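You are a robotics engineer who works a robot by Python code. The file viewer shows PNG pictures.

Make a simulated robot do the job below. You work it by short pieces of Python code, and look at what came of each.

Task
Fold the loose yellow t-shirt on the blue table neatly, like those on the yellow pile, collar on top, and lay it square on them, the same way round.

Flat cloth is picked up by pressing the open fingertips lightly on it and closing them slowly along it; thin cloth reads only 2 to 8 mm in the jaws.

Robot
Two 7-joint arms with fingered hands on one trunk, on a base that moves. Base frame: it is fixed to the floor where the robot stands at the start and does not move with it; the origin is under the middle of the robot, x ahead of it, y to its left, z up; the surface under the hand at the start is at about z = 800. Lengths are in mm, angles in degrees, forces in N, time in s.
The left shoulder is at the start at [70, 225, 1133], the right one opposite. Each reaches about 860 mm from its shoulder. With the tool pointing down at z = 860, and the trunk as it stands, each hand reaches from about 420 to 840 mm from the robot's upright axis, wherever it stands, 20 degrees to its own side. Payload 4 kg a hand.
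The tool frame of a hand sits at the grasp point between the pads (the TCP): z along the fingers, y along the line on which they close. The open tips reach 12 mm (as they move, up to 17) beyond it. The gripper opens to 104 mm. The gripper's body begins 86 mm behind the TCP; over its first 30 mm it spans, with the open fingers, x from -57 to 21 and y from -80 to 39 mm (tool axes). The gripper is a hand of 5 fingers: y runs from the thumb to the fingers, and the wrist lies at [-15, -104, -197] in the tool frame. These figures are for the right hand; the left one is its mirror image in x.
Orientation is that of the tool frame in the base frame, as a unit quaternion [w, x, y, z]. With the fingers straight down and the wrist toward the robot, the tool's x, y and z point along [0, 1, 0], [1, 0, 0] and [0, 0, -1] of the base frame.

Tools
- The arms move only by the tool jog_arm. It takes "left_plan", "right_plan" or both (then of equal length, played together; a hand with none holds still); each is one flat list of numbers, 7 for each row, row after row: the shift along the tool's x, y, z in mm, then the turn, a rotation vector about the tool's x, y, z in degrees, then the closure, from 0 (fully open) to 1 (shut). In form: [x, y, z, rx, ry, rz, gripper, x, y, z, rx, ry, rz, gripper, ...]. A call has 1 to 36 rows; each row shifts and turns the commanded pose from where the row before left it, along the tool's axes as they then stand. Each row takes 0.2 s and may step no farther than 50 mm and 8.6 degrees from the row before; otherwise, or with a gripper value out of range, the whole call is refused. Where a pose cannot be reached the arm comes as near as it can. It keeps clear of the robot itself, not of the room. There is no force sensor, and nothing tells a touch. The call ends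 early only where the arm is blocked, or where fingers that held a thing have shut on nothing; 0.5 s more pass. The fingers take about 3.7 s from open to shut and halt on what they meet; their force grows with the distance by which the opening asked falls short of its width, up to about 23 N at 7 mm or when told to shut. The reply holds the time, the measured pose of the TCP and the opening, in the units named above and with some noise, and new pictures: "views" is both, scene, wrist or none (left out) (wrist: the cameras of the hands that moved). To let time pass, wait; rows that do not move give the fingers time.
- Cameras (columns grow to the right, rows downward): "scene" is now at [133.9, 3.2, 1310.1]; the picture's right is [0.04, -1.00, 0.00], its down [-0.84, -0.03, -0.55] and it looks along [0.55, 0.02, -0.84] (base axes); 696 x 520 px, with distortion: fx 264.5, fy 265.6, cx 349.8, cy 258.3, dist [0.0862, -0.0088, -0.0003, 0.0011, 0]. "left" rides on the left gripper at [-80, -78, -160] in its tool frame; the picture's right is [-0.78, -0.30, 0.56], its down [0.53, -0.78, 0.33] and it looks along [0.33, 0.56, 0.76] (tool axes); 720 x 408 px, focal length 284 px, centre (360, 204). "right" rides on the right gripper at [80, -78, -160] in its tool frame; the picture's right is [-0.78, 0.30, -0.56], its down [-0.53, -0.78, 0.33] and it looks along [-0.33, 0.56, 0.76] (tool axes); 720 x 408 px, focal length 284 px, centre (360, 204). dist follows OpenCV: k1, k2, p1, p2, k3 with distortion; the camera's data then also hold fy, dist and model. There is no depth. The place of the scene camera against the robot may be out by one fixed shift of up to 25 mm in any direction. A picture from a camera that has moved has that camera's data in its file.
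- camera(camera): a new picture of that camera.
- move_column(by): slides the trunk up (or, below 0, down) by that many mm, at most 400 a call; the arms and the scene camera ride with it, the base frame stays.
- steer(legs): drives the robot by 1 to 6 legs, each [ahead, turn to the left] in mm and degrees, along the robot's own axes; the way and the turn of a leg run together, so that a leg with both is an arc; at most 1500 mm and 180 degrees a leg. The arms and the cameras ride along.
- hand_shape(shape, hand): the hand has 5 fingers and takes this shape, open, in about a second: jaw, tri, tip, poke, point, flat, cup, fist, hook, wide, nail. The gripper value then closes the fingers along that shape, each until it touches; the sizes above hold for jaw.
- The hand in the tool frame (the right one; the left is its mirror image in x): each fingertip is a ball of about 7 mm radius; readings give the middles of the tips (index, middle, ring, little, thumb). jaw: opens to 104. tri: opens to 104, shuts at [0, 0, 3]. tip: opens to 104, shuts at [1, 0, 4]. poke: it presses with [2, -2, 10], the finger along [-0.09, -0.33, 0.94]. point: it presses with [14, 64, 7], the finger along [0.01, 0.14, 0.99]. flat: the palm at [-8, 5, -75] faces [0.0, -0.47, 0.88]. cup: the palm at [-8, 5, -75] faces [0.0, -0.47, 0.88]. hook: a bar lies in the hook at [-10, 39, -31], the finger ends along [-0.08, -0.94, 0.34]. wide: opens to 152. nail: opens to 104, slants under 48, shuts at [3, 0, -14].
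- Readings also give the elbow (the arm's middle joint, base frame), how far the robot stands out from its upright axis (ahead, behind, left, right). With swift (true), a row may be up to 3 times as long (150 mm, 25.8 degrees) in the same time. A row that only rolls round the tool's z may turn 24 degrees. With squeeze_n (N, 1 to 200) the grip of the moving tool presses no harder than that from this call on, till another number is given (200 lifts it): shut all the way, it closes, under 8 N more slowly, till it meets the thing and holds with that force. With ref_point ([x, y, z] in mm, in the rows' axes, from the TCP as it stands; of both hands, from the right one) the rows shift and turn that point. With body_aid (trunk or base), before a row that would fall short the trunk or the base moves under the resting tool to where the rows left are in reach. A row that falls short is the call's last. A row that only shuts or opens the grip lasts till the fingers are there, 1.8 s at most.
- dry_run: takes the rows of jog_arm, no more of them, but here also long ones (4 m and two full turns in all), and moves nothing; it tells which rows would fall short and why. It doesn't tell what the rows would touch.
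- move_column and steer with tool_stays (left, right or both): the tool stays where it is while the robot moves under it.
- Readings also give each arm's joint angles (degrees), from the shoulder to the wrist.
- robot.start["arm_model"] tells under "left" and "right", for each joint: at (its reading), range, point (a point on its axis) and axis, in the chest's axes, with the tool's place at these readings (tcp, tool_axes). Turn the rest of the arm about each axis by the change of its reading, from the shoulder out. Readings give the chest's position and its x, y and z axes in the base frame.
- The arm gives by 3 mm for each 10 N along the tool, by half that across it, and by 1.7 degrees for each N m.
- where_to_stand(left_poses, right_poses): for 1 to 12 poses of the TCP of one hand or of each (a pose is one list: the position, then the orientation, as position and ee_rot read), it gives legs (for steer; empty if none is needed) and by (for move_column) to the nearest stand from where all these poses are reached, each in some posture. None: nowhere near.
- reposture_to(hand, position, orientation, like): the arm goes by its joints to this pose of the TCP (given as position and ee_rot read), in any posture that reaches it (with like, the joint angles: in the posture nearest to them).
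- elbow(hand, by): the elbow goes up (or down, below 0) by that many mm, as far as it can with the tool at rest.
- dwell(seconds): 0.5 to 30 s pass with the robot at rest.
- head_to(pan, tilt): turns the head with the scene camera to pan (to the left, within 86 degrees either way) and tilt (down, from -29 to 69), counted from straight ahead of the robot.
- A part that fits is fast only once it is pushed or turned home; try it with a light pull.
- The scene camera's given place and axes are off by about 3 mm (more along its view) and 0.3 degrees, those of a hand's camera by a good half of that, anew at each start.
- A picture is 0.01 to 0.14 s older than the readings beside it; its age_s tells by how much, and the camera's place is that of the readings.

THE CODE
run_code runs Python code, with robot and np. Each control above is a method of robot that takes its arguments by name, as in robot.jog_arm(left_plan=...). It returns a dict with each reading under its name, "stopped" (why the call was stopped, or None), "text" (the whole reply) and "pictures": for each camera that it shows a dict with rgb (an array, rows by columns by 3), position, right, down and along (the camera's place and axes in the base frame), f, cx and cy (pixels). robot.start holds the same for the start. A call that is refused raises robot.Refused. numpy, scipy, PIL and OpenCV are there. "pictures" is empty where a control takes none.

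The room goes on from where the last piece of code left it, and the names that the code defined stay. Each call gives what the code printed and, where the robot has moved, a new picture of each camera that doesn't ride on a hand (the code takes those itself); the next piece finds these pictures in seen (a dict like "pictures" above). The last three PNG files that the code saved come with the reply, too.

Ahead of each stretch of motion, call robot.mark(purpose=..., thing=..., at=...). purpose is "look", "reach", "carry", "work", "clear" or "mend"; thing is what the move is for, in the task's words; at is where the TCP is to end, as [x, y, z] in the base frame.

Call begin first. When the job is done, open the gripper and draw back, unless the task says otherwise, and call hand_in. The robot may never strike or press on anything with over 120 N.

Request:
begin()

```text
The code runs in /workdir/runs/start0.
t: 0.0
left_position: [465.1, 206.2, 1090.5]
left_ee_rot: [0.001, 0.707, 0.707, -0.001]
left_gripper_width: 103.6
left_shape: jaw
left_fingertips: [[-5.9, 58.0, 3.6], [11.7, 59.6, 4.9], [28.0, 60.2, 0.4], [42.5, 56.9, -18.6], [0.2, -60.3, 1.8]]
left_joint angles: [97.1, 56.5, -65.5, 125.5, 76.3, -98.3, 64.5]
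left_elbow: [265.0, 490.0, 1166.0]
right_position: [469.6, -197.1, 1018.5]
right_ee_rot: [0.002, 0.707, 0.707, -0.002]
right_gripper_width: 103.6
right_shape: jaw
right_fingertips: [[5.8, 57.3, 2.8], [-10.6, 59.2, 3.0], [-26.9, 58.9, 0.0], [-42.5, 57.2, -18.7], [-0.2, -58.8, 2.0]]
right_joint angles: [78.2, 54.8, -58.3, 130.1, 63.1, -98.5, 65.5]
right_elbow: [272.0, -485.0, 1101.0]
trunk travel left (down, up): [-628.0, 312.0]
robot x, y, heading: [-1.9, -2.1, 0.1]
stands out: [540.0, 270.0, 560.0, 560.0]
chest position: [0.2, 0.2, 1132.8]
chest axes: [[1.0, 0.0, -0.0001], [0.0, 1.0, 0.0], [0.0001, 0.0, 1.0]]
head pan, tilt: [2.1, 56.9]
at 0 s; pictures: scene
```

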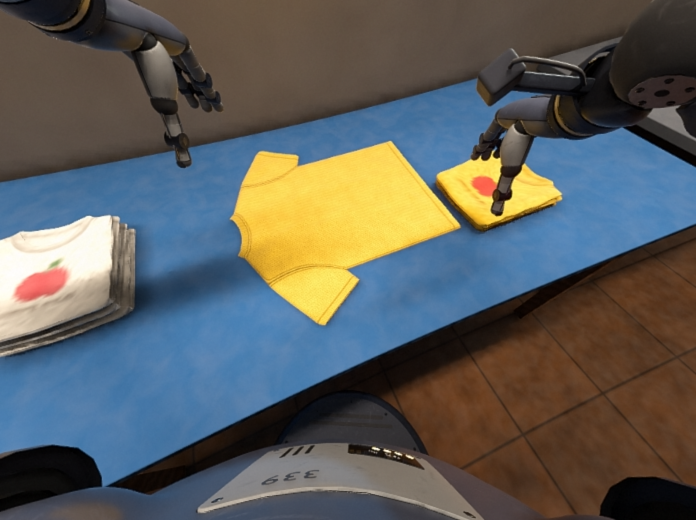

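```python
from PIL import Image
import cv2, json
print(robot.start.keys())
print(robot.start['arm_model'])
P={}
for c in ['scene','left','right']:
    r=robot.camera(camera=c)
    p=r['pictures'][c]; P[c]=p
    print(c,{k:v for k,v in p.items() if k!='rgb'})
    Image.fromarray(p['rgb']).resize((p['rgb'].shape[1]*2,p['rgb'].shape[0]*2),Image.LANCZOS).save(c+'.png')
```

```text
dict_keys(['stopped', 'text', 't', 'left_position', 'left_ee_rot', 'left_gripper_width', 'left_shape', 'left_fingertips', 'left_joint angles', 'left_elbow', 'right_position', 'right_ee_rot', 'right_gripper_width', 'right_shape', 'right_fingertips', 'right_joint angles', 'right_elbow', 'trunk travel left (down, up)', 'robot x, y, heading', 'stands out', 'chest position', 'chest axes', 'head pan, tilt', 'pictures', 'arm_model'])
{'left': {'at': [97.11, 56.51, -65.49, 125.47, 76.3, -98.27, 64.53], 'range': [[-66.0, 170.0], [-23.0, 147.0], [-147.0, 147.0], [2.0, 144.0], [-164.0, 164.0], [-115.0, 115.0], [-172.0, 172.0]], 'point': [[69.8, 155.0, 0.1], [69.8, 225.0, 0.1], [124.0, 307.6, 6.8], [264.5, 490.2, 32.8], [306.8, 409.4, 76.7], [360.3, 221.2, 155.1], [393.4, 221.1, 111.2]], 'axis': [[0.0, -1.0, 0.0], [-0.1239, 0.0, 0.9923], [-0.5475, -0.834, -0.0684], [0.4561, -0.2289, -0.86], [-0.2538, 0.8928, -0.3722], [-0.7207, -0.4312, -0.5428], [-0.6019, 0.0007, 0.7986]], 'slides': [False, False, False, False, False, False, False], 'tcp': [464.7, 206.0, -42.1], 'tool_axes': [[-0.0006, 1.0, -0.0013], [1.0, 0.0006, 0.0001], [0.0001, -0.0013, -1.0]]}, 'right': {'at': [78.16, 54.76, -58.3, 130.11, 63.08, -98.5, 65.49], 'range': [[-66.0, 170.0], [-23.0, 147.0], [-147.0, 147.0], [2.0, 144.0], [-164.0, 164.0], [-115.0, 115.0], [-172.0, 172.0]], 'point': [[69.8, -155.0, 0.1], [69.8, -225.0, 0.1], [125.7, -305.9, -11.6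], [272.0, -484.7, -31.5], [314.4, -401.4, 7.2], [364.8, -211.4, 83.2], [397.9, -211.6, 39.3]], 'axis': [[0.0, -1.0, 0.0], [-0.2051, 0.0, -0.9787], [0.5648, -0.8167, -0.1184], [-0.2455, -0.3032, 0.9207], [0.2388, 0.9016, 0.3606], [0.7265, -0.4123, 0.5497], [0.602, -0.004, -0.7985]], 'slides': [False, False, False, False, False, False, False], 'tcp': [469.3, -197.3, -114.1], 'tool_axes': [[0.0002, 1.0, -0.0048], [1.0, -0.0002, 0.0002], [0.0002, -0.0048, -1.0]]}}
scene {'position': array([ 133.9,    3.2, 1310.1]), 'right': array([ 0.036 , -0.9994,  0.    ]), 'down': array([-0.8373, -0.0302, -0.5459]), 'along': array([ 0.5455,  0.0197, -0.8379]), 'f': 264.5, 'cx': 349.8, 'cy': 258.3, 'fy': 265.6, 'dist': array([ 0.0862, -0.0088, -0.0003,  0.0011,  0.    ]), 'model': 'radial', 'age_s': 0.04}
left {'position': array([ 387.9,  127.1, 1250.7]), 'right': array([-0.2971, -0.7763, -0.556 ]), 'down': array([-0.7769,  0.5351, -0.3319]), 'along': array([ 0.5551,  0.3333, -0.7621]), 'f': 284.2, 'cx': 360.0, 'cy': 204.0, 'age_s': 0.044}
right {'position': array([ 391.9, -116.5, 1178.1]), 'right': array([ 0.2955, -0.7744,  0.5595]), 'down': array([-0.7779, -0.535 , -0.3297]), 'along': array([ 0.5547, -0.3379, -0.7605]), 'f': 284.2, 'cx': 360.0, 'cy': 204.0, 'age_s': 0.029}
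at 0 s; pictures: scene.png, left.png, right.png
```

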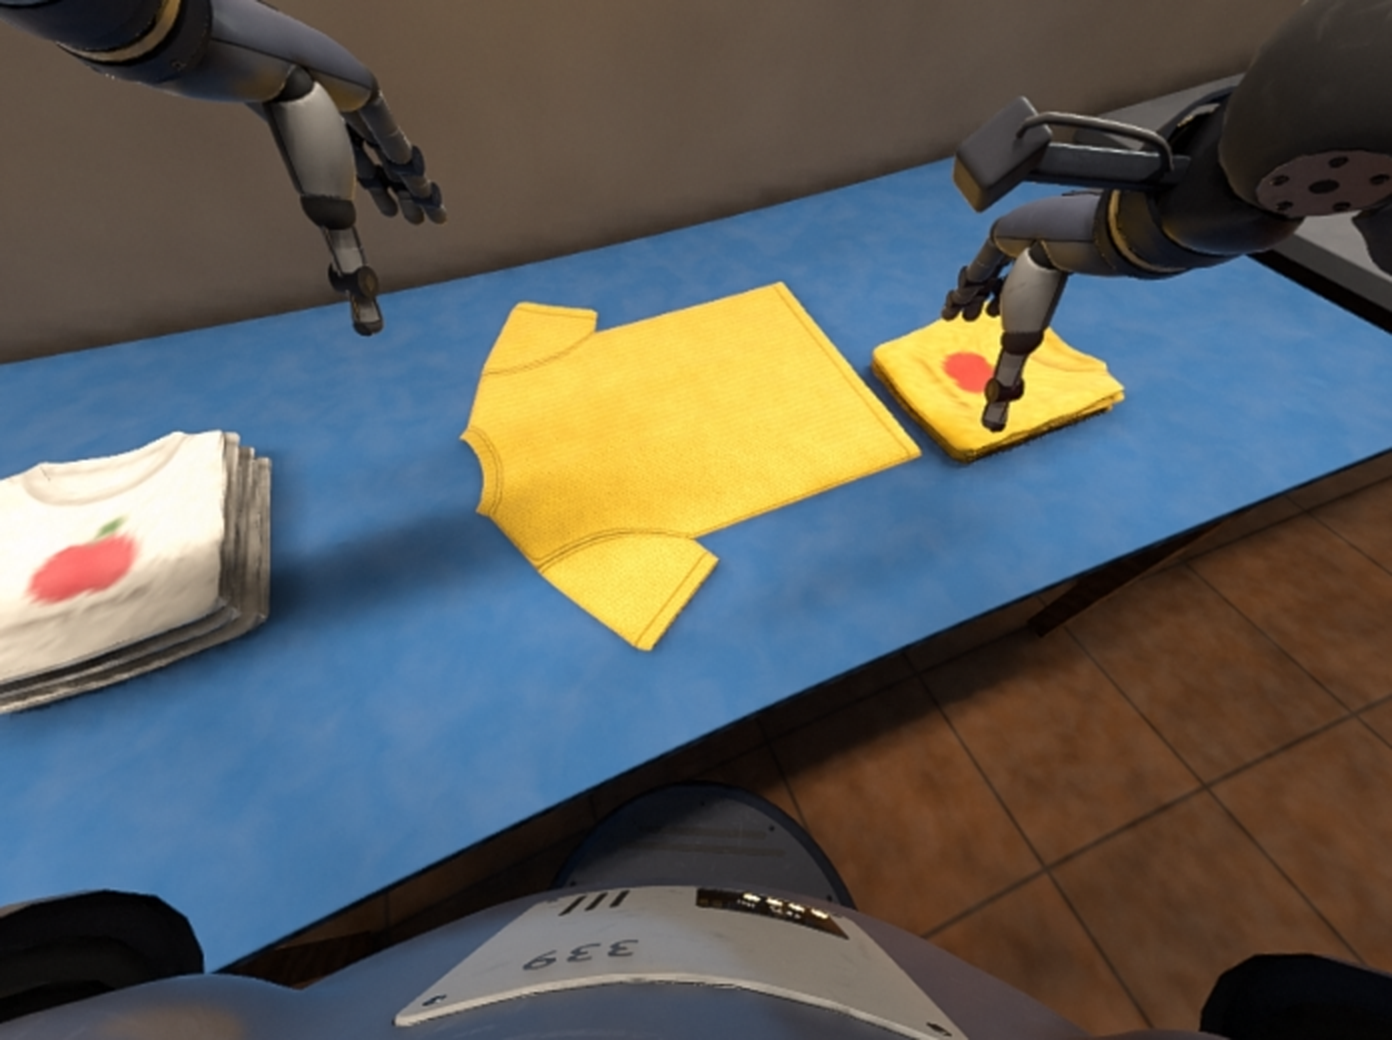

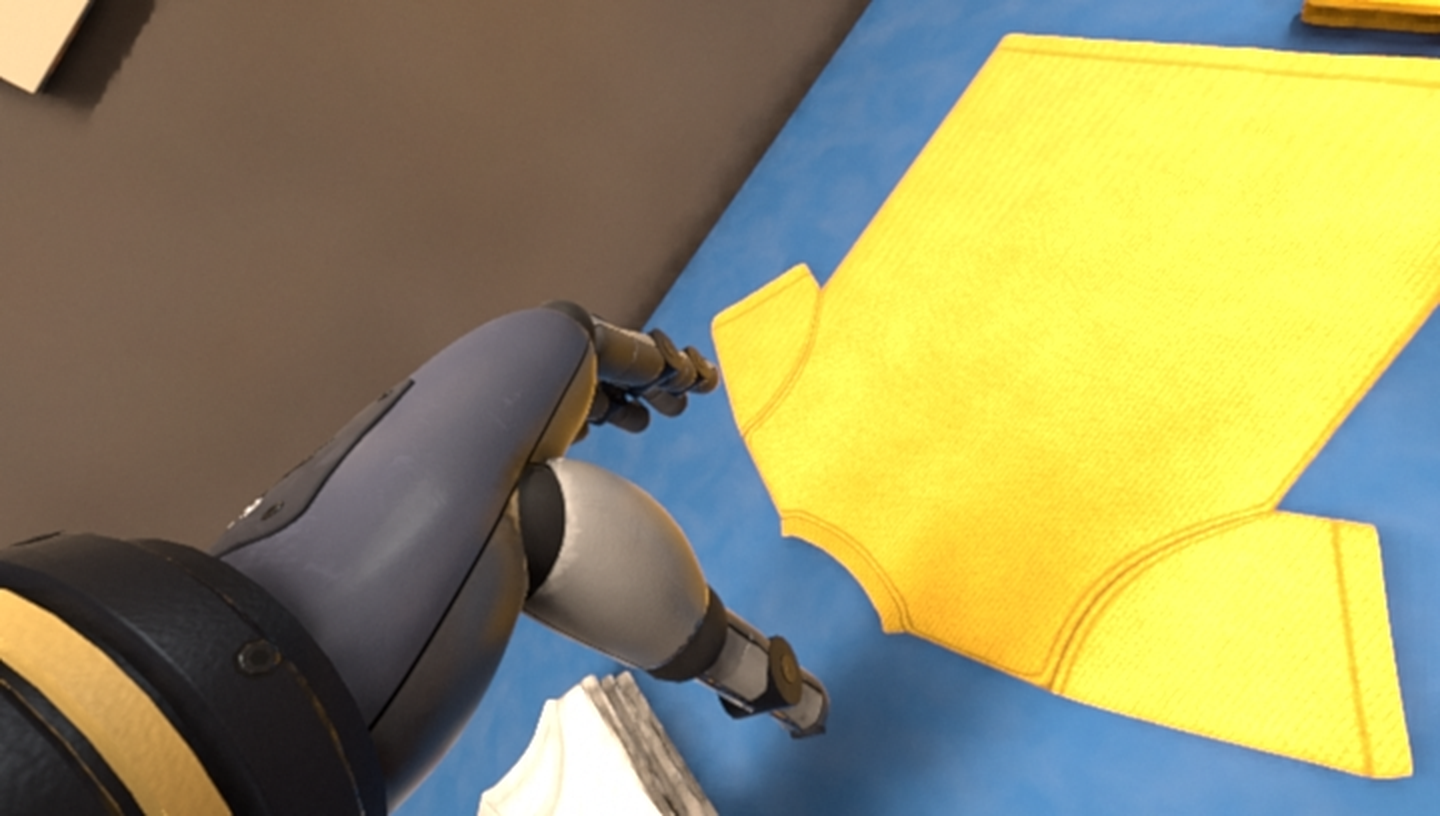

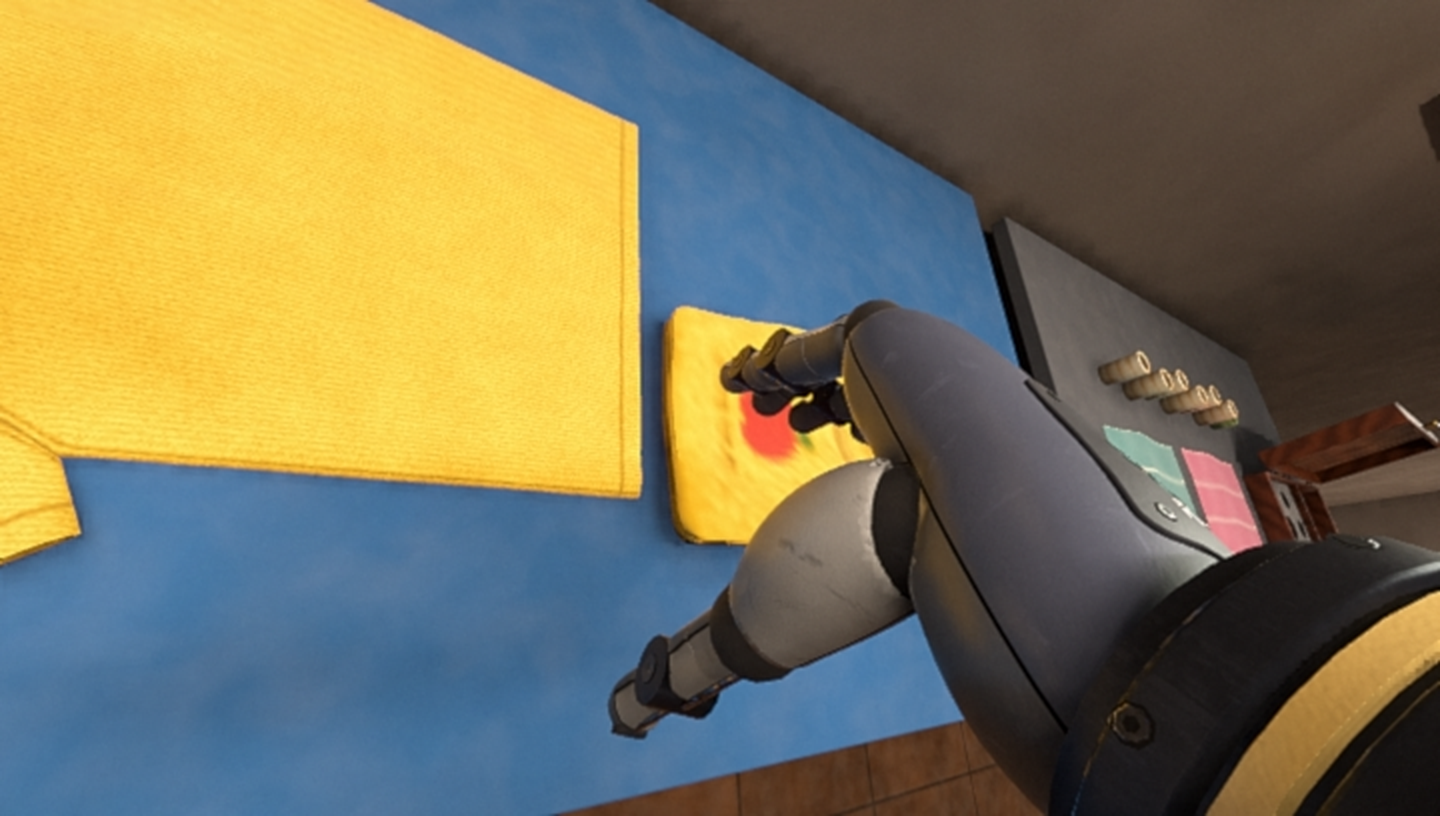

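```python
from scipy.spatial.transform import Rotation as Rot
def KD(p):
    K=np.array([[p['f'],0,p['cx']],[0,p.get('fy',p['f']),p['cy']],[0,0,1.]])
    D=np.array(p.get('dist',np.zeros(5)),float)
    return K,D
def Rc(p): return np.array([p['right'],p['down'],p['along']],float)
def ray(p,uv):
    K,D=KD(p)
    n=cv2.undistortPoints(np.array([[uv]],float),K,D)[0,0]
    d=Rc(p).T@np.array([n[0],n[1],1]); return np.array(p['position'],float),d/np.linalg.norm(d)
def bp(p,uv,z):
    o,d=ray(p,uv); return o+d*(z-o[2])/d[2]
def proj(p,X):
    X=np.asarray(X,float); K,D=KD(p)
    c=(X-p['position'])@Rc(p).T
    x=c[...,0]/c[...,2]; y=c[...,1]/c[...,2]; r2=x*x+y*y
    k=1+D[0]*r2+D[1]*r2**2+D[4]*r2**3
    xd=x*k+2*D[2]*x*y+D[3]*(r2+2*x*x); yd=y*k+D[2]*(r2+2*y*y)+2*D[3]*x*y
    u=K[0,0]*xd+K[0,2]; v=K[1,1]*yd+K[1,2]
    bad=(c[...,2]<=0)|(r2>4.5)
    return np.stack([np.where(bad,-1e4,u),np.where(bad,-1e4,v)],-1)
def tri(obs):
    A=np.zeros((3,3));b=np.zeros(3);rs=[]
    for p,uv in obs:
        o,d=ray(p,uv);M=np.eye(3)-np.outer(d,d);A+=M;b+=M@o;rs.append((o,M))
    X=np.linalg.solve(A,b); return X,[round(float(np.linalg.norm(M@(X-o))),1) for o,M in rs]
def top(p,z,x0=200,x1=1100,y0=-700,y1=600,s=1.0,grid=100):
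    ys=np.arange(y1,y0,-1/s); xs=np.arange(x1,x0,-1/s)
    Y,X=np.meshgrid(ys,xs)
    uv=proj(p,np.stack([X,Y,np.full_like(X,z)],-1)).astype(np.float32)
    im=cv2.remap(p['rgb'],uv[...,0],uv[...,1],cv2.INTER_CUBIC)
    if grid:
        ov=im.copy()
        for x in range(int(np.ceil(x0/grid)*grid),int(x1),grid):
            r=int((x1-x)*s);cv2.line(ov,(0,r),(im.shape[1],r),(255,255,255),1);cv2.putText(im,str(x),(2,r-2),0,.45,(255,255,255),1);cv2.putText(ov,str(x),(2,r-2),0,.45,(255,255,255),1)
        for y in range(int(np.ceil(y0/grid)*grid),int(y1),grid):
            c=int((y1-y)*s);cv2.line(ov,(c,0),(c,im.shape[0]),(255,255,255),1);cv2.putText(im,str(y),(c+2,12),0,.45,(255,255,255),1);cv2.putText(ov,str(y),(c+2,12),0,.45,(255,255,255),1)
        im=cv2.addWeighted(im,.65,ov,.35,0)
    return im
def save(im,n): Image.fromarray(im).save(n)
h=lambda u,v:((u+.5)/2-.5,(v+.5)/2-.5)
S,L,R=P['scene'],P['left'],P['right']
pts={'hemfar':[(S,h(781,282)),(L,h(1005,34)),(R,h(638,124))],
'hemnear':[(S,h(921,455)),(R,h(641,497))],
'pitnear':[(S,h(696,538)),(L,h(1279,511)),(R,h(63,458))],
'slnear_lo':[(S,h(719,560)),(L,h(1377,525)),(R,h(81,535))],
'slnear_hi':[(S,h(648,652)),(L,h(1413,776))],
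'slfar_hi':[(S,h(519,302)),(L,h(712,322))],
'slfar_lo':[(S,h(597,311)),(L,h(806,263))],
'pitfar':[(S,h(596,332)),(L,h(822,288))],
'colfar':[(S,h(460,437)),(L,h(782,536))],
'colnear':[(S,h(478,513)),(L,h(886,633))],
}
for k,o in pts.items():
    X,e=tri(o); print(k,X.round(1),e,[bp(p,uv,800)[:2].round() for p,uv in o])
    if len(o)==3: print('   LR',tri(o[1:]))
save(top(S,800),'ts.png');save(top(L,800),'tl.png');save(top(R,800),'tr.png')
```

```text
hemfar [879.8 -92.3 814.3] [5.0, 3.3, 2.5] [array([911., -96.]), array([892., -97.]), array([895., -93.])]
   LR (array([884.05129013, -93.22396477, 807.66232413]), [0.7, 0.7])
hemnear [ 550.6 -242.8  818.1] [0.2, 0.2] [array([ 566., -252.]), array([ 559., -249.])]
pitnear [429.7  17.7 808.4] [2.9, 2.6, 2.5] [array([438.,  19.]), array([428.,  17.]), array([430.,  18.])]
   LR (array([429.16105145,  17.66371669, 801.15360785]), [0.8, 0.8])
slnear_lo [404.7  -9.4 808.3] [2.6, 1.0, 2.4] [array([411.,  -7.]), array([404., -12.]), array([405.,  -9.])]
   LR (array([404.17755145, -10.56605894, 803.91501858]), [0.3, 0.3])
slnear_hi [304.5  57.8 809.5] [2.1, 2.1] [array([307.,  61.]), array([304.,  54.])]
slfar_hi [777.5 277.3 847.1] [1.2, 1.2] [array([844., 304.]), array([822., 296.])]
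slfar_lo [766.1 168.6 845.9] [1.1, 1.1] [array([830., 184.]), array([808., 174.])]
pitfar [742.9 169.5 830.3] [1.0, 1.0] [array([782., 179.]), array([768., 173.])]
colfar [553.3 303.7 824.4] [1.1, 1.1] [array([574., 320.]), array([563., 313.])]
colnear [454.5 260.7 812.8] [1.4, 1.4] [array([462., 269.]), array([457., 263.])]
at 0 s; pictures: ts.png, tl.png, tr.png
```

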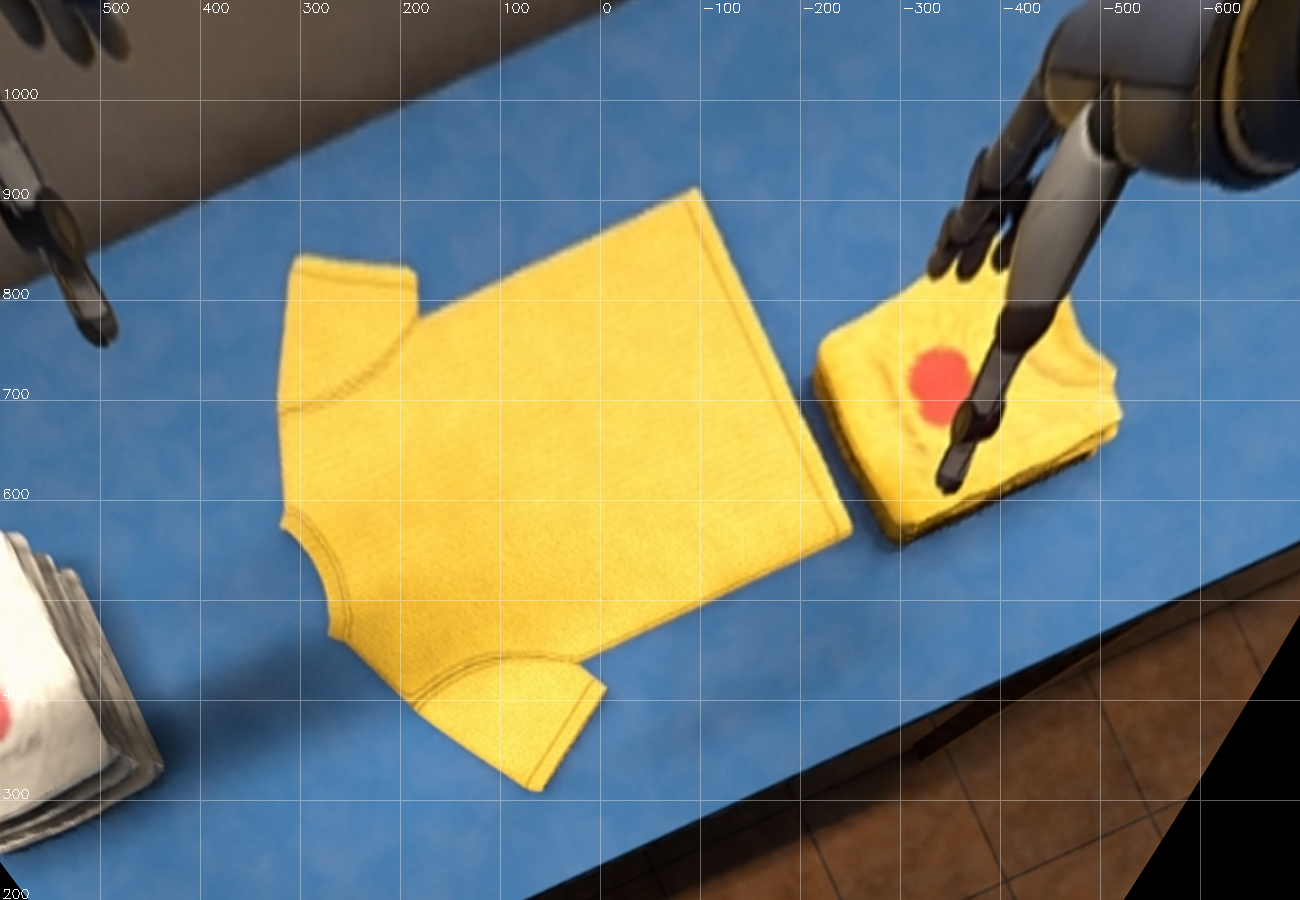

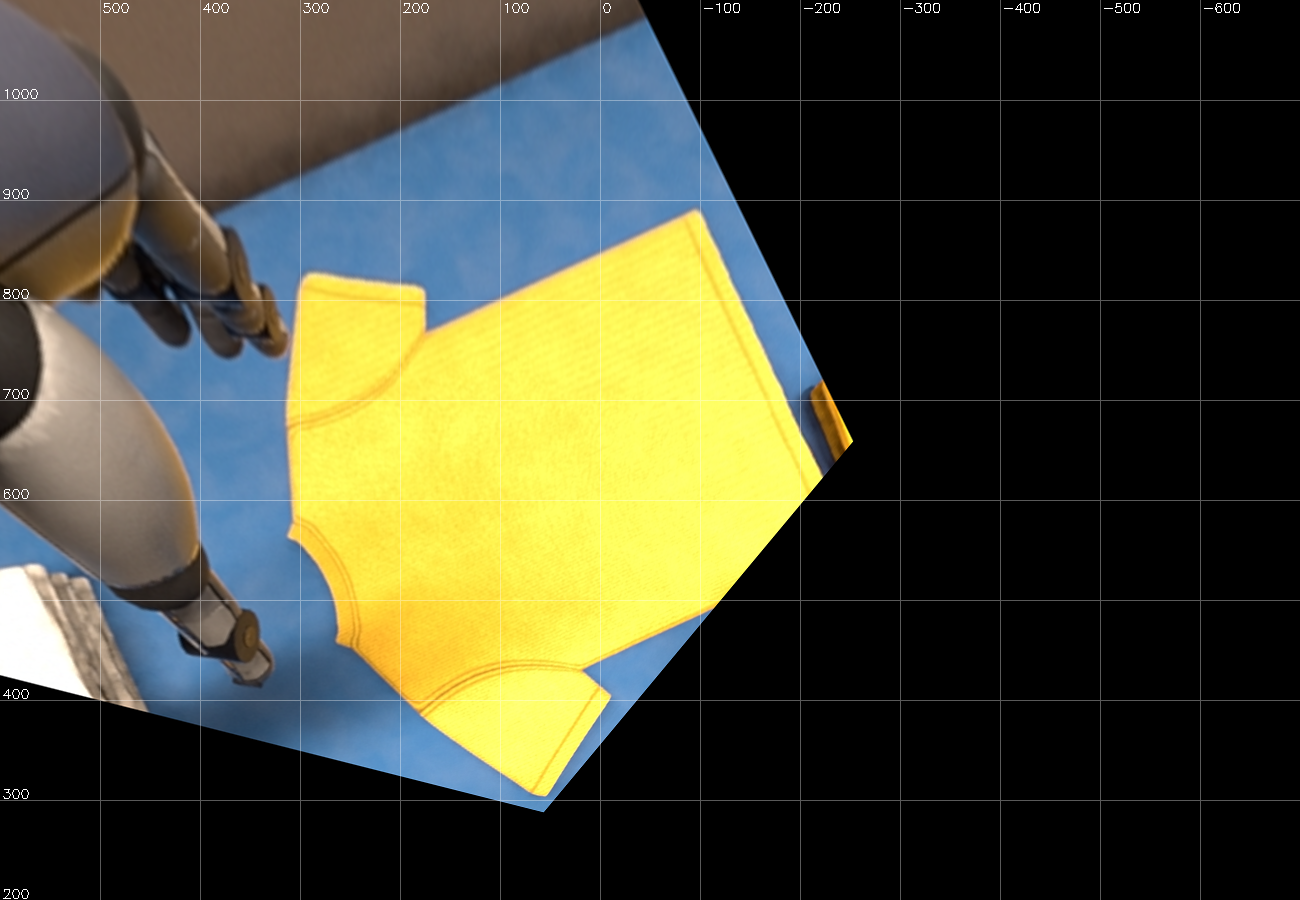

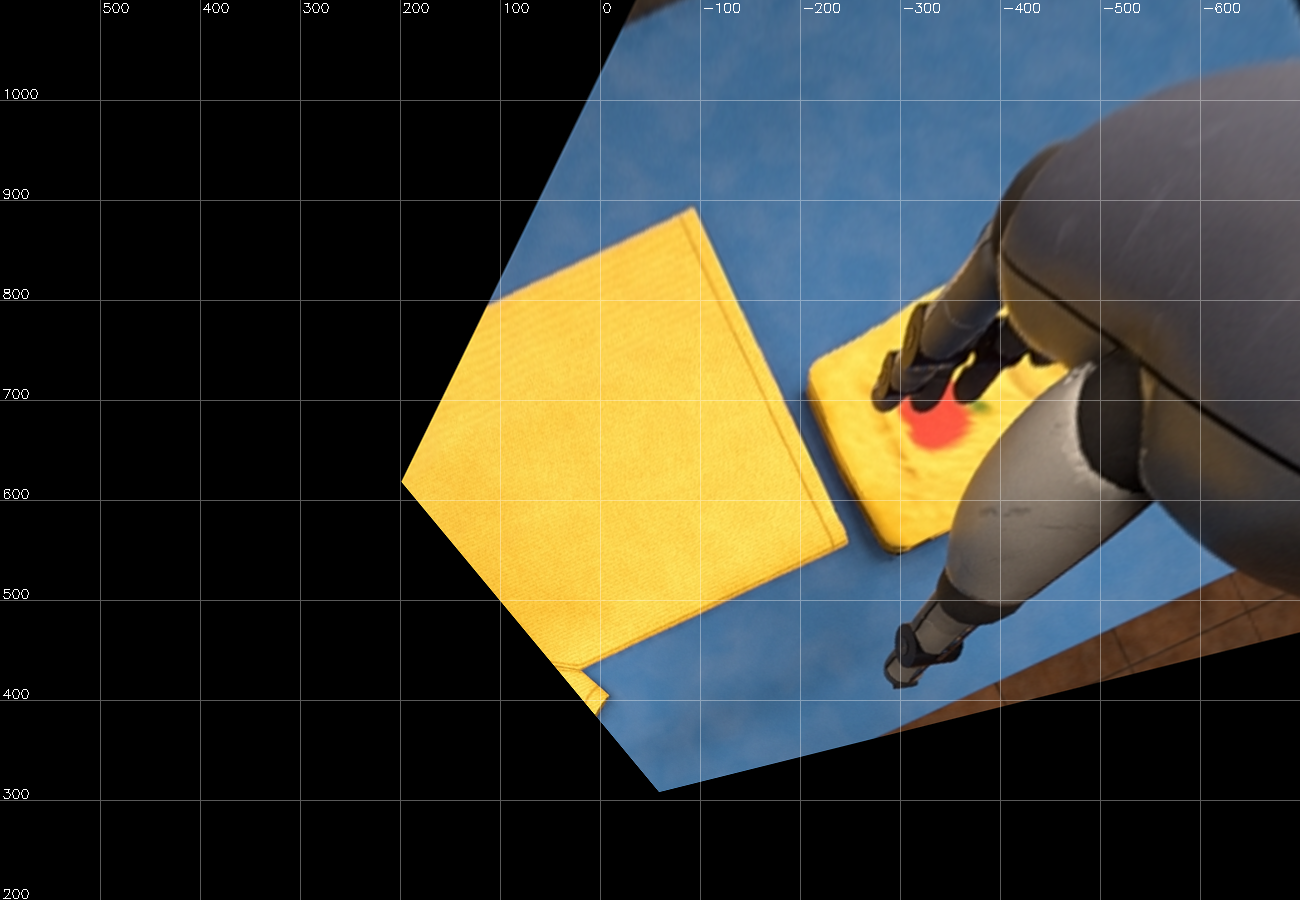

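```python
import time,datetime
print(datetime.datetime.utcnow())
def avg(c,n=6):
    ps=[robot.camera(camera=c)['pictures'][c] for i in range(n)]
    p=dict(ps[0]); p['rgb']=np.mean([q['rgb'].astype(float) for q in ps],0).round().astype(np.uint8)
    for k in ['position','right','down','along']: p[k]=np.mean([q[k] for q in ps],0)
    return p
S0,L0,R0=avg('scene'),avg('left'),avg('right')
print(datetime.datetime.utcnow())
def crop(p,u0,v0,u1,v1,k):
    return np.array(Image.fromarray(p['rgb'][v0:v1,u0:u1]).resize(((u1-u0)*k,(v1-v0)*k),Image.LANCZOS))
save(crop(S0,420,140,580,250,8),'a.png')
save(crop(R0,300,135,460,290,7),'b.png')
save(crop(S0,0,200,160,370,6),'c.png')
```

```text
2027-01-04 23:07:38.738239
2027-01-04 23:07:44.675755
at 0 s; pictures: a.png, b.png, c.png
```

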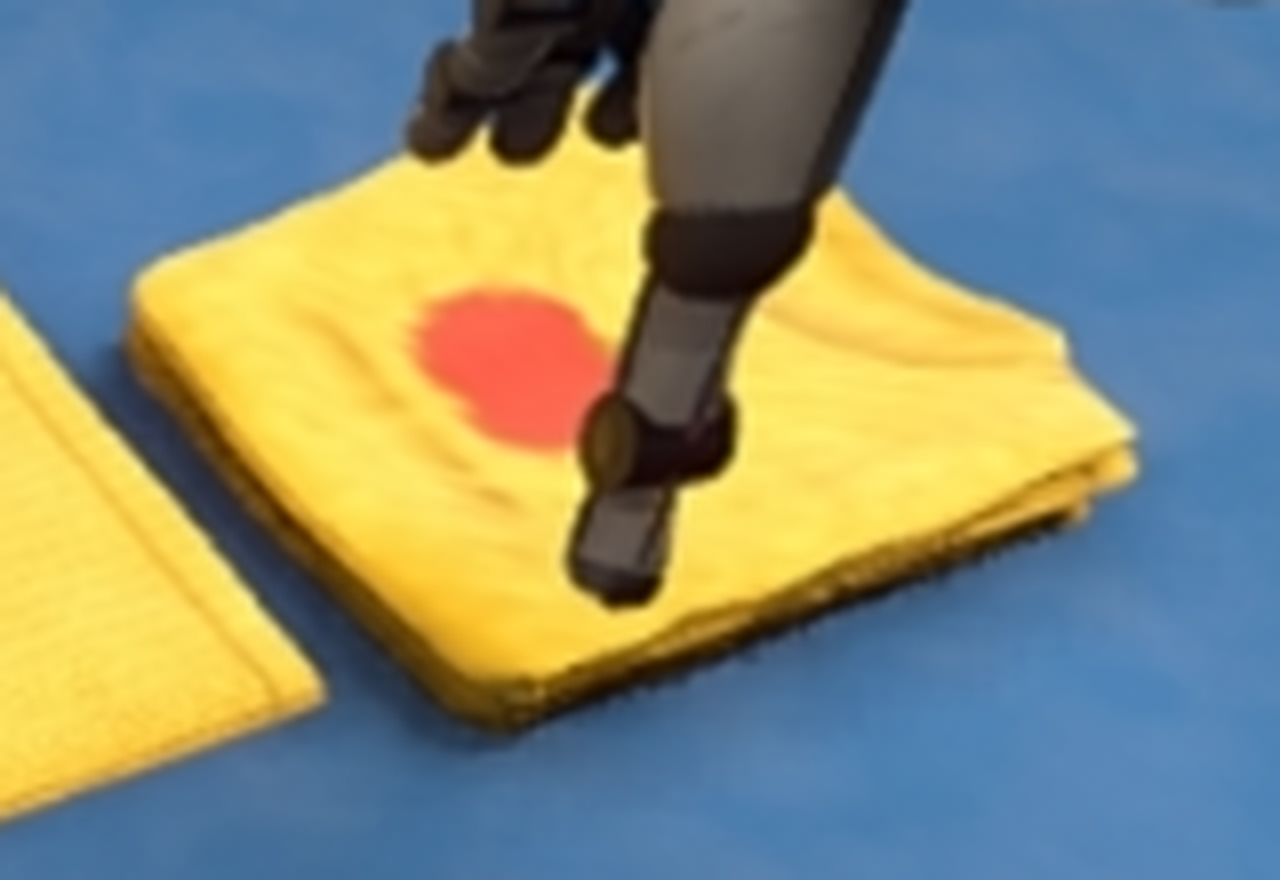

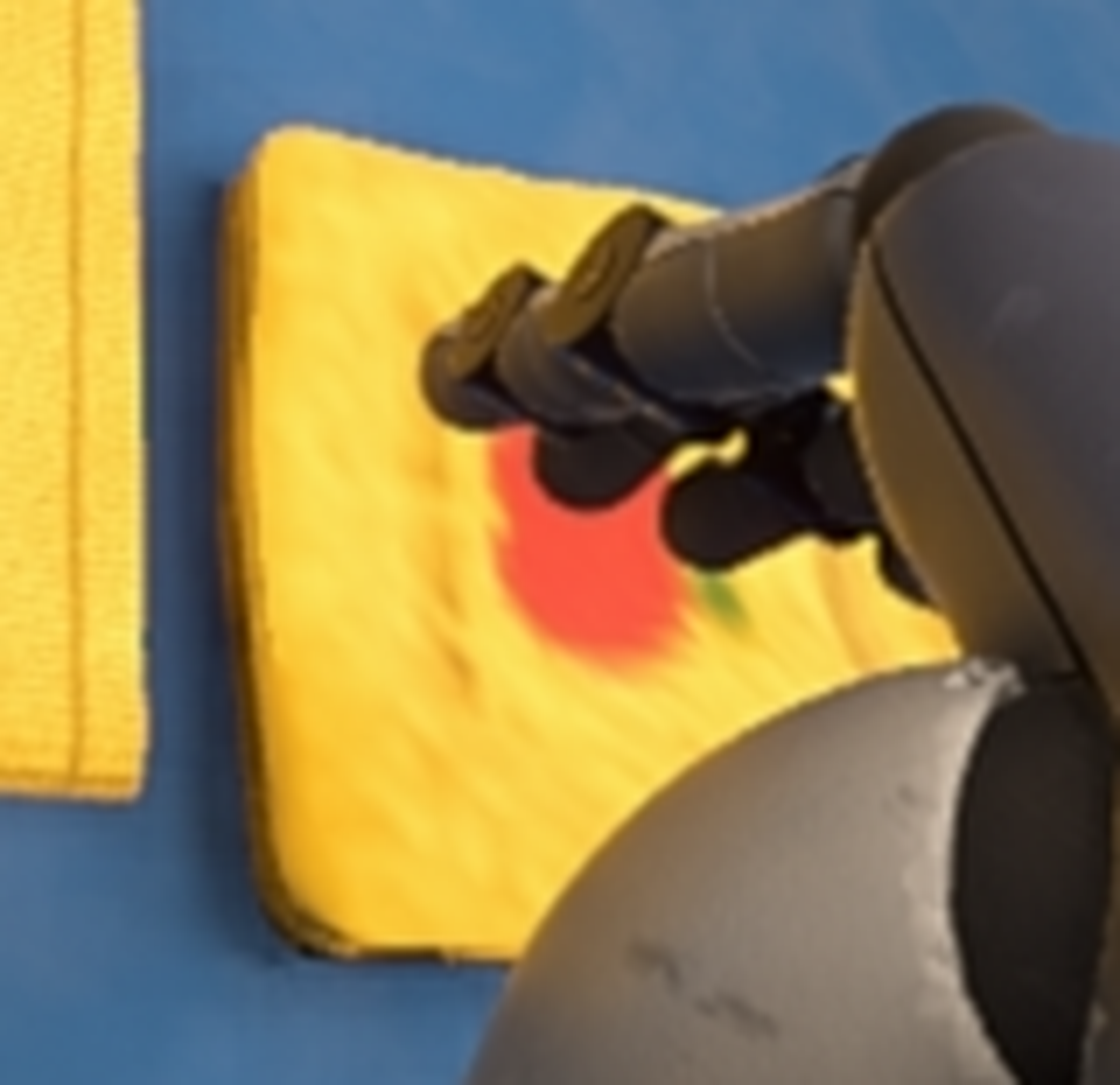

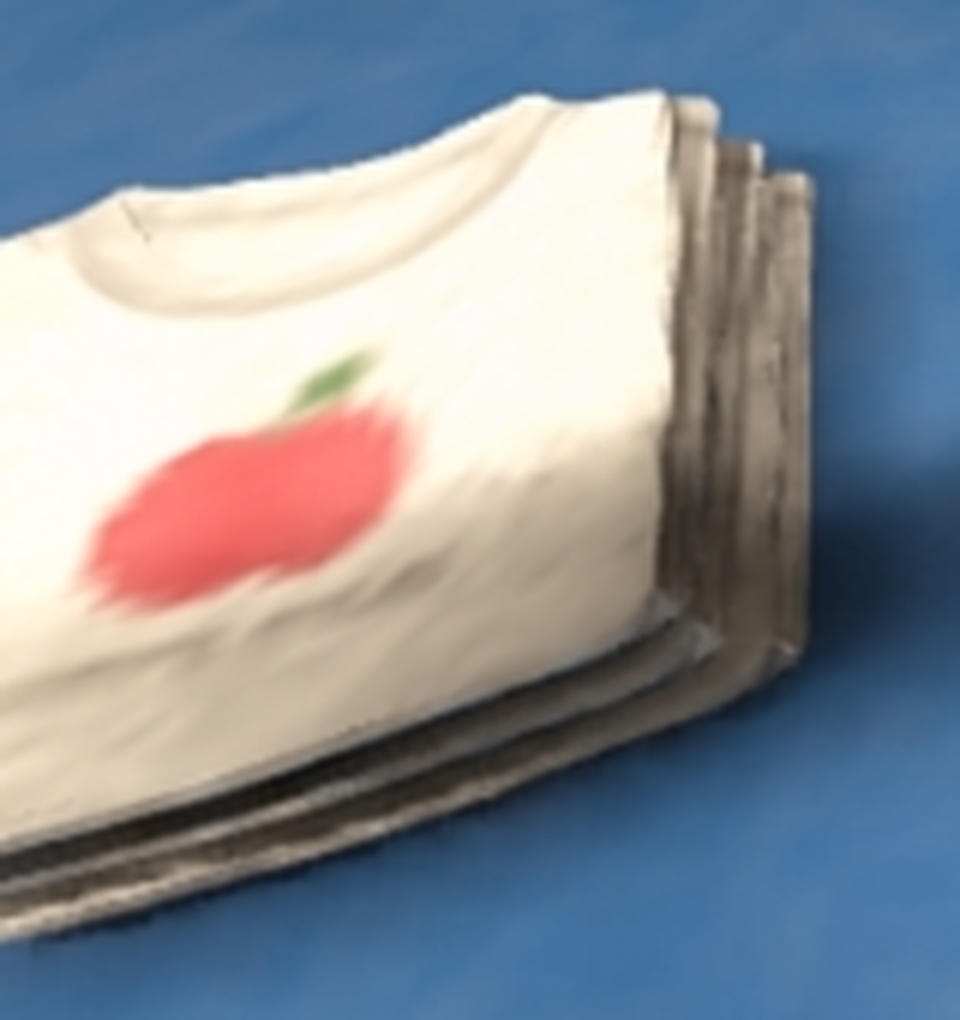

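```python
from scipy.optimize import least_squares
from scipy.spatial import cKDTree
def ymask(p,k=4):
    im=cv2.resize(p['rgb'],None,fx=k,fy=k,interpolation=cv2.INTER_CUBIC).astype(float)
    return im,(im[...,0]-im[...,2])
def contour(p,seed,k=4):
    im,d=ymask(p,k)
    m=((d>35)&(im[...,0]>140)).astype(np.uint8)
    n,lab=cv2.connectedComponents(m)
    m=(lab==lab[int(seed[1]*k),int(seed[0]*k)]).astype(np.uint8)
    c=max(cv2.findContours(m,cv2.RETR_EXTERNAL,cv2.CHAIN_APPROX_NONE)[0],key=len)[:,0].astype(float)
    c=(c+.5)/k-.5
    H,W=p['rgb'].shape[:2]
    return c[(c[:,0]>2)&(c[:,1]>2)&(c[:,0]<W-3)&(c[:,1]<H-3)]
def bpn(p,uv,z):
    K,D=KD(p); n=cv2.undistortPoints(np.asarray(uv,float).reshape(-1,1,2),K,D)[:,0]
    d=np.c_[n,np.ones(len(n))]@Rc(p); o=np.array(p['position'],float)
    return o+d*((z-o[2])/d[:,2])[:,None]
def adj(p,dp,rv):
    q=dict(p); q['position']=np.array(p['position'])+dp; M=Rot.from_rotvec(np.radians(rv)).as_matrix()
    for k in ['right','down','along']: q[k]=M@p[k]
    return q
cS=contour(S0,(340,210));cL=contour(L0,(550,150));cR=contour(R0,(150,130))
def res(x):
    z=x[0]
    s=adj(S0,x[1:4],x[4:7]);l=adj(L0,x[7:10],x[10:13]);r=adj(R0,x[13:16],x[16:19])
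    a=bpn(s,cS,z)[:,:2];t=cKDTree(a)
    out=[]
    for p,c in((l,cL),(r,cR)):
        b=bpn(p,c[::20],z)[:,:2]; d,i=t.query(b)
        tg=a[(i+12)%len(a)]-a[i-12]; tg/=np.linalg.norm(tg,axis=1)[:,None]
        out.append(((b-a[i])[:,0]*tg[:,1]-(b-a[i])[:,1]*tg[:,0])/3)
    return np.r_[np.concatenate(out),(z-800)/5,x[1:4]/13,x[4:7]/.2,x[7:10]/1.2,x[10:13]/.12,x[13:16]/1.2,x[16:19]/.12]
x=np.zeros(19);x[0]=802;x[3]=-10
sol=least_squares(res,x,loss='soft_l1',diff_step=None);print(sol.x.round(2),np.std(sol.fun[:-19])*3)
cal=sol.x.copy()
Sc=adj(S0,cal[1:4],cal[4:7])
a=bpn(Sc,cS,cal[0])[:,:2]
ap=cv2.approxPolyDP(a.astype(np.float32).reshape(-1,1,2),4,True)[:,0];print(ap.round(1))
```

```text
[ 8.0239e+02  2.7000e+00 -5.2800e+00 -1.0020e+01  2.3000e-01  2.2000e-01
  1.8000e-01  1.7000e-01  3.8000e-01 -5.6000e-01 -0.0000e+00 -1.0000e-02
 -1.0000e-02 -1.9000e-01 -3.3000e-01  4.9000e-01 -2.0000e-02 -0.0000e+00
 -4.0000e-02] 0.5222690612393266
[[ 887.4  -92.9]
 [ 767.8  165.3]
 [ 768.4  174.7]
 [ 804.5  178.2]
 [ 814.1  189.1]
 [ 824.8  279.9]
 [ 822.8  293.4]
 [ 807.5  301.1]
 [ 694.2  313.1]
 [ 563.5  309.4]
 [ 516.6  272.1]
 [ 458.6  262.5]
 [ 453.1  248.4]
 [ 379.2  173.2]
 [ 306.4   65.8]
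 [ 306.8   53.8]
 [ 402.4   -7.2]
 [ 426.7   15.6]
 [ 432.4   14.8]
 [ 556.  -245.4]
 [ 619.  -222.4]]
at 0 s; pictures: none, as the robot has not moved
```

```python
ZT=802
# table/shirt frame: v away from robot, w to the left
def fitline(P_):
    m=P_.mean(0);u=np.linalg.svd(P_-m)[2][0];return m,u
def near(a,p,q,tol=6):
    p=np.array(p);q=np.array(q);u=(q-p)/np.linalg.norm(q-p);t=(a-p)@u;d=np.abs((a-p)@[-u[1],u[0]])
    return a[(t>15)&(t<np.linalg.norm(q-p)-15)&(d<tol)]
for nm,p_,q_ in [('far',(887,-93),(768,165)),('near',(556,-245),(432,15)),('hem',(556,-245),(887,-93))]:
    m,u=fitline(near(a,p_,q_));print(nm,m.round(1),np.degrees(np.arctan2(u[1],u[0]))%90)
TH=np.radians(25.1)
EV=np.array([np.cos(TH),np.sin(TH),0]);EW=np.array([-np.sin(TH),np.cos(TH),0]);EZ=np.array([0,0,1.])
TB=np.c_[EV,EW,EZ]
def B(v,w,z): return TB@np.array([v,w,z],float)
def T(X): return np.asarray(X,float)@TB
def ttop(p,z,v0=180,v1=980,w0=-850,w1=200,s=1.3,grid=50,marks=()):
    ws=w1-np.arange(int((w1-w0)*s))/s; vs=v1-np.arange(int((v1-v0)*s))/s
    W,V=np.meshgrid(ws,vs)
    uv=proj(p,np.stack([V,W,np.full_like(V,z)],-1)@TB.T).astype(np.float32)
    im=cv2.remap(p['rgb'],uv[...,0],uv[...,1],cv2.INTER_CUBIC)
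    if grid:
        ov=im.copy()
        for x in range(int(np.ceil(v0/grid)*grid),int(v1),grid):
            r=int(round((v1-x)*s));cv2.line(ov,(0,r),(im.shape[1],r),(255,255,255) if x%100 else (0,0,0),1)
            for i_ in (im,ov):cv2.putText(i_,str(x),(2,r-2),0,.45,(255,255,255),1)
        for y in range(int(np.ceil(w0/grid)*grid),int(w1),grid):
            c=int(round((w1-y)*s));cv2.line(ov,(c,0),(c,im.shape[0]),(255,255,255) if y%100 else (0,0,0),1)
            for i_ in (im,ov):cv2.putText(i_,str(y),(c+2,12),0,.45,(255,255,255),1)
        im=cv2.addWeighted(im,.72,ov,.28,0)
    for (v,w) in marks: cv2.drawMarker(im,(int(round((w1-w)*s)),int(round((v1-v)*s))),(255,0,255),cv2.MARKER_CROSS,10,1)
    return im
print(T(np.c_[ap,np.zeros(len(ap))])[:,:2].round())
save(ttop(Sc,ZT),'a.png')
cp=lambda u,v,u0,v0,k:(u0+(u+.5)/k-.5,v0+(v+.5)/k-.5)
for nm,s_,r_ in [('farleft top',(140,275),(275,130)),('nearleft top',(505,685),(330,945)),('apple near',(545,450),(625,660)),('nearleft low',(505,735),(300,960))]:
    X,e=tri([(Sc,cp(*s_,420,140,8)),(R0,cp(*r_,300,135,7))]);print(nm,T(X).round(1),e)
save(np.hstack([ttop(Sc,832,300,650,-820,-450,2),ttop(R0,832,300,650,-820,-450,2)]),'b.png')
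```

```text
far [827.1  38.8] 24.96654458817096
near [ 492.1 -112.8] 25.1134632182047
hem [ 711.1 -178.1] 25.0611937468967
[[ 764. -461.]
 [ 765. -176.]
 [ 770. -168.]
 [ 804. -180.]
 [ 817. -174.]
 [ 866.  -96.]
 [ 870.  -83.]
 [ 859.  -70.]
 [ 761.  -11.]
 [ 642.   41.]
 [ 583.   27.]
 [ 527.   43.]
 [ 516.   33.]
 [ 417.   -4.]
 [ 305.  -70.]
 [ 301.  -81.]
 [ 361. -177.]
 [ 393. -167.]
 [ 398. -170.]
 [ 399. -458.]
 [ 466. -464.]]
farleft top [ 549.3 -480.1  835.9] [0.3, 0.3]
nearleft top [ 365.8 -484.6  832.6] [2.8, 2.8]
apple near [ 436.5 -562.6  831.1] [9.9, 9.9]
nearleft low [ 366.3 -496.8  803.7] [0.8, 0.8]
at 0 s; pictures: a.png, b.png
```

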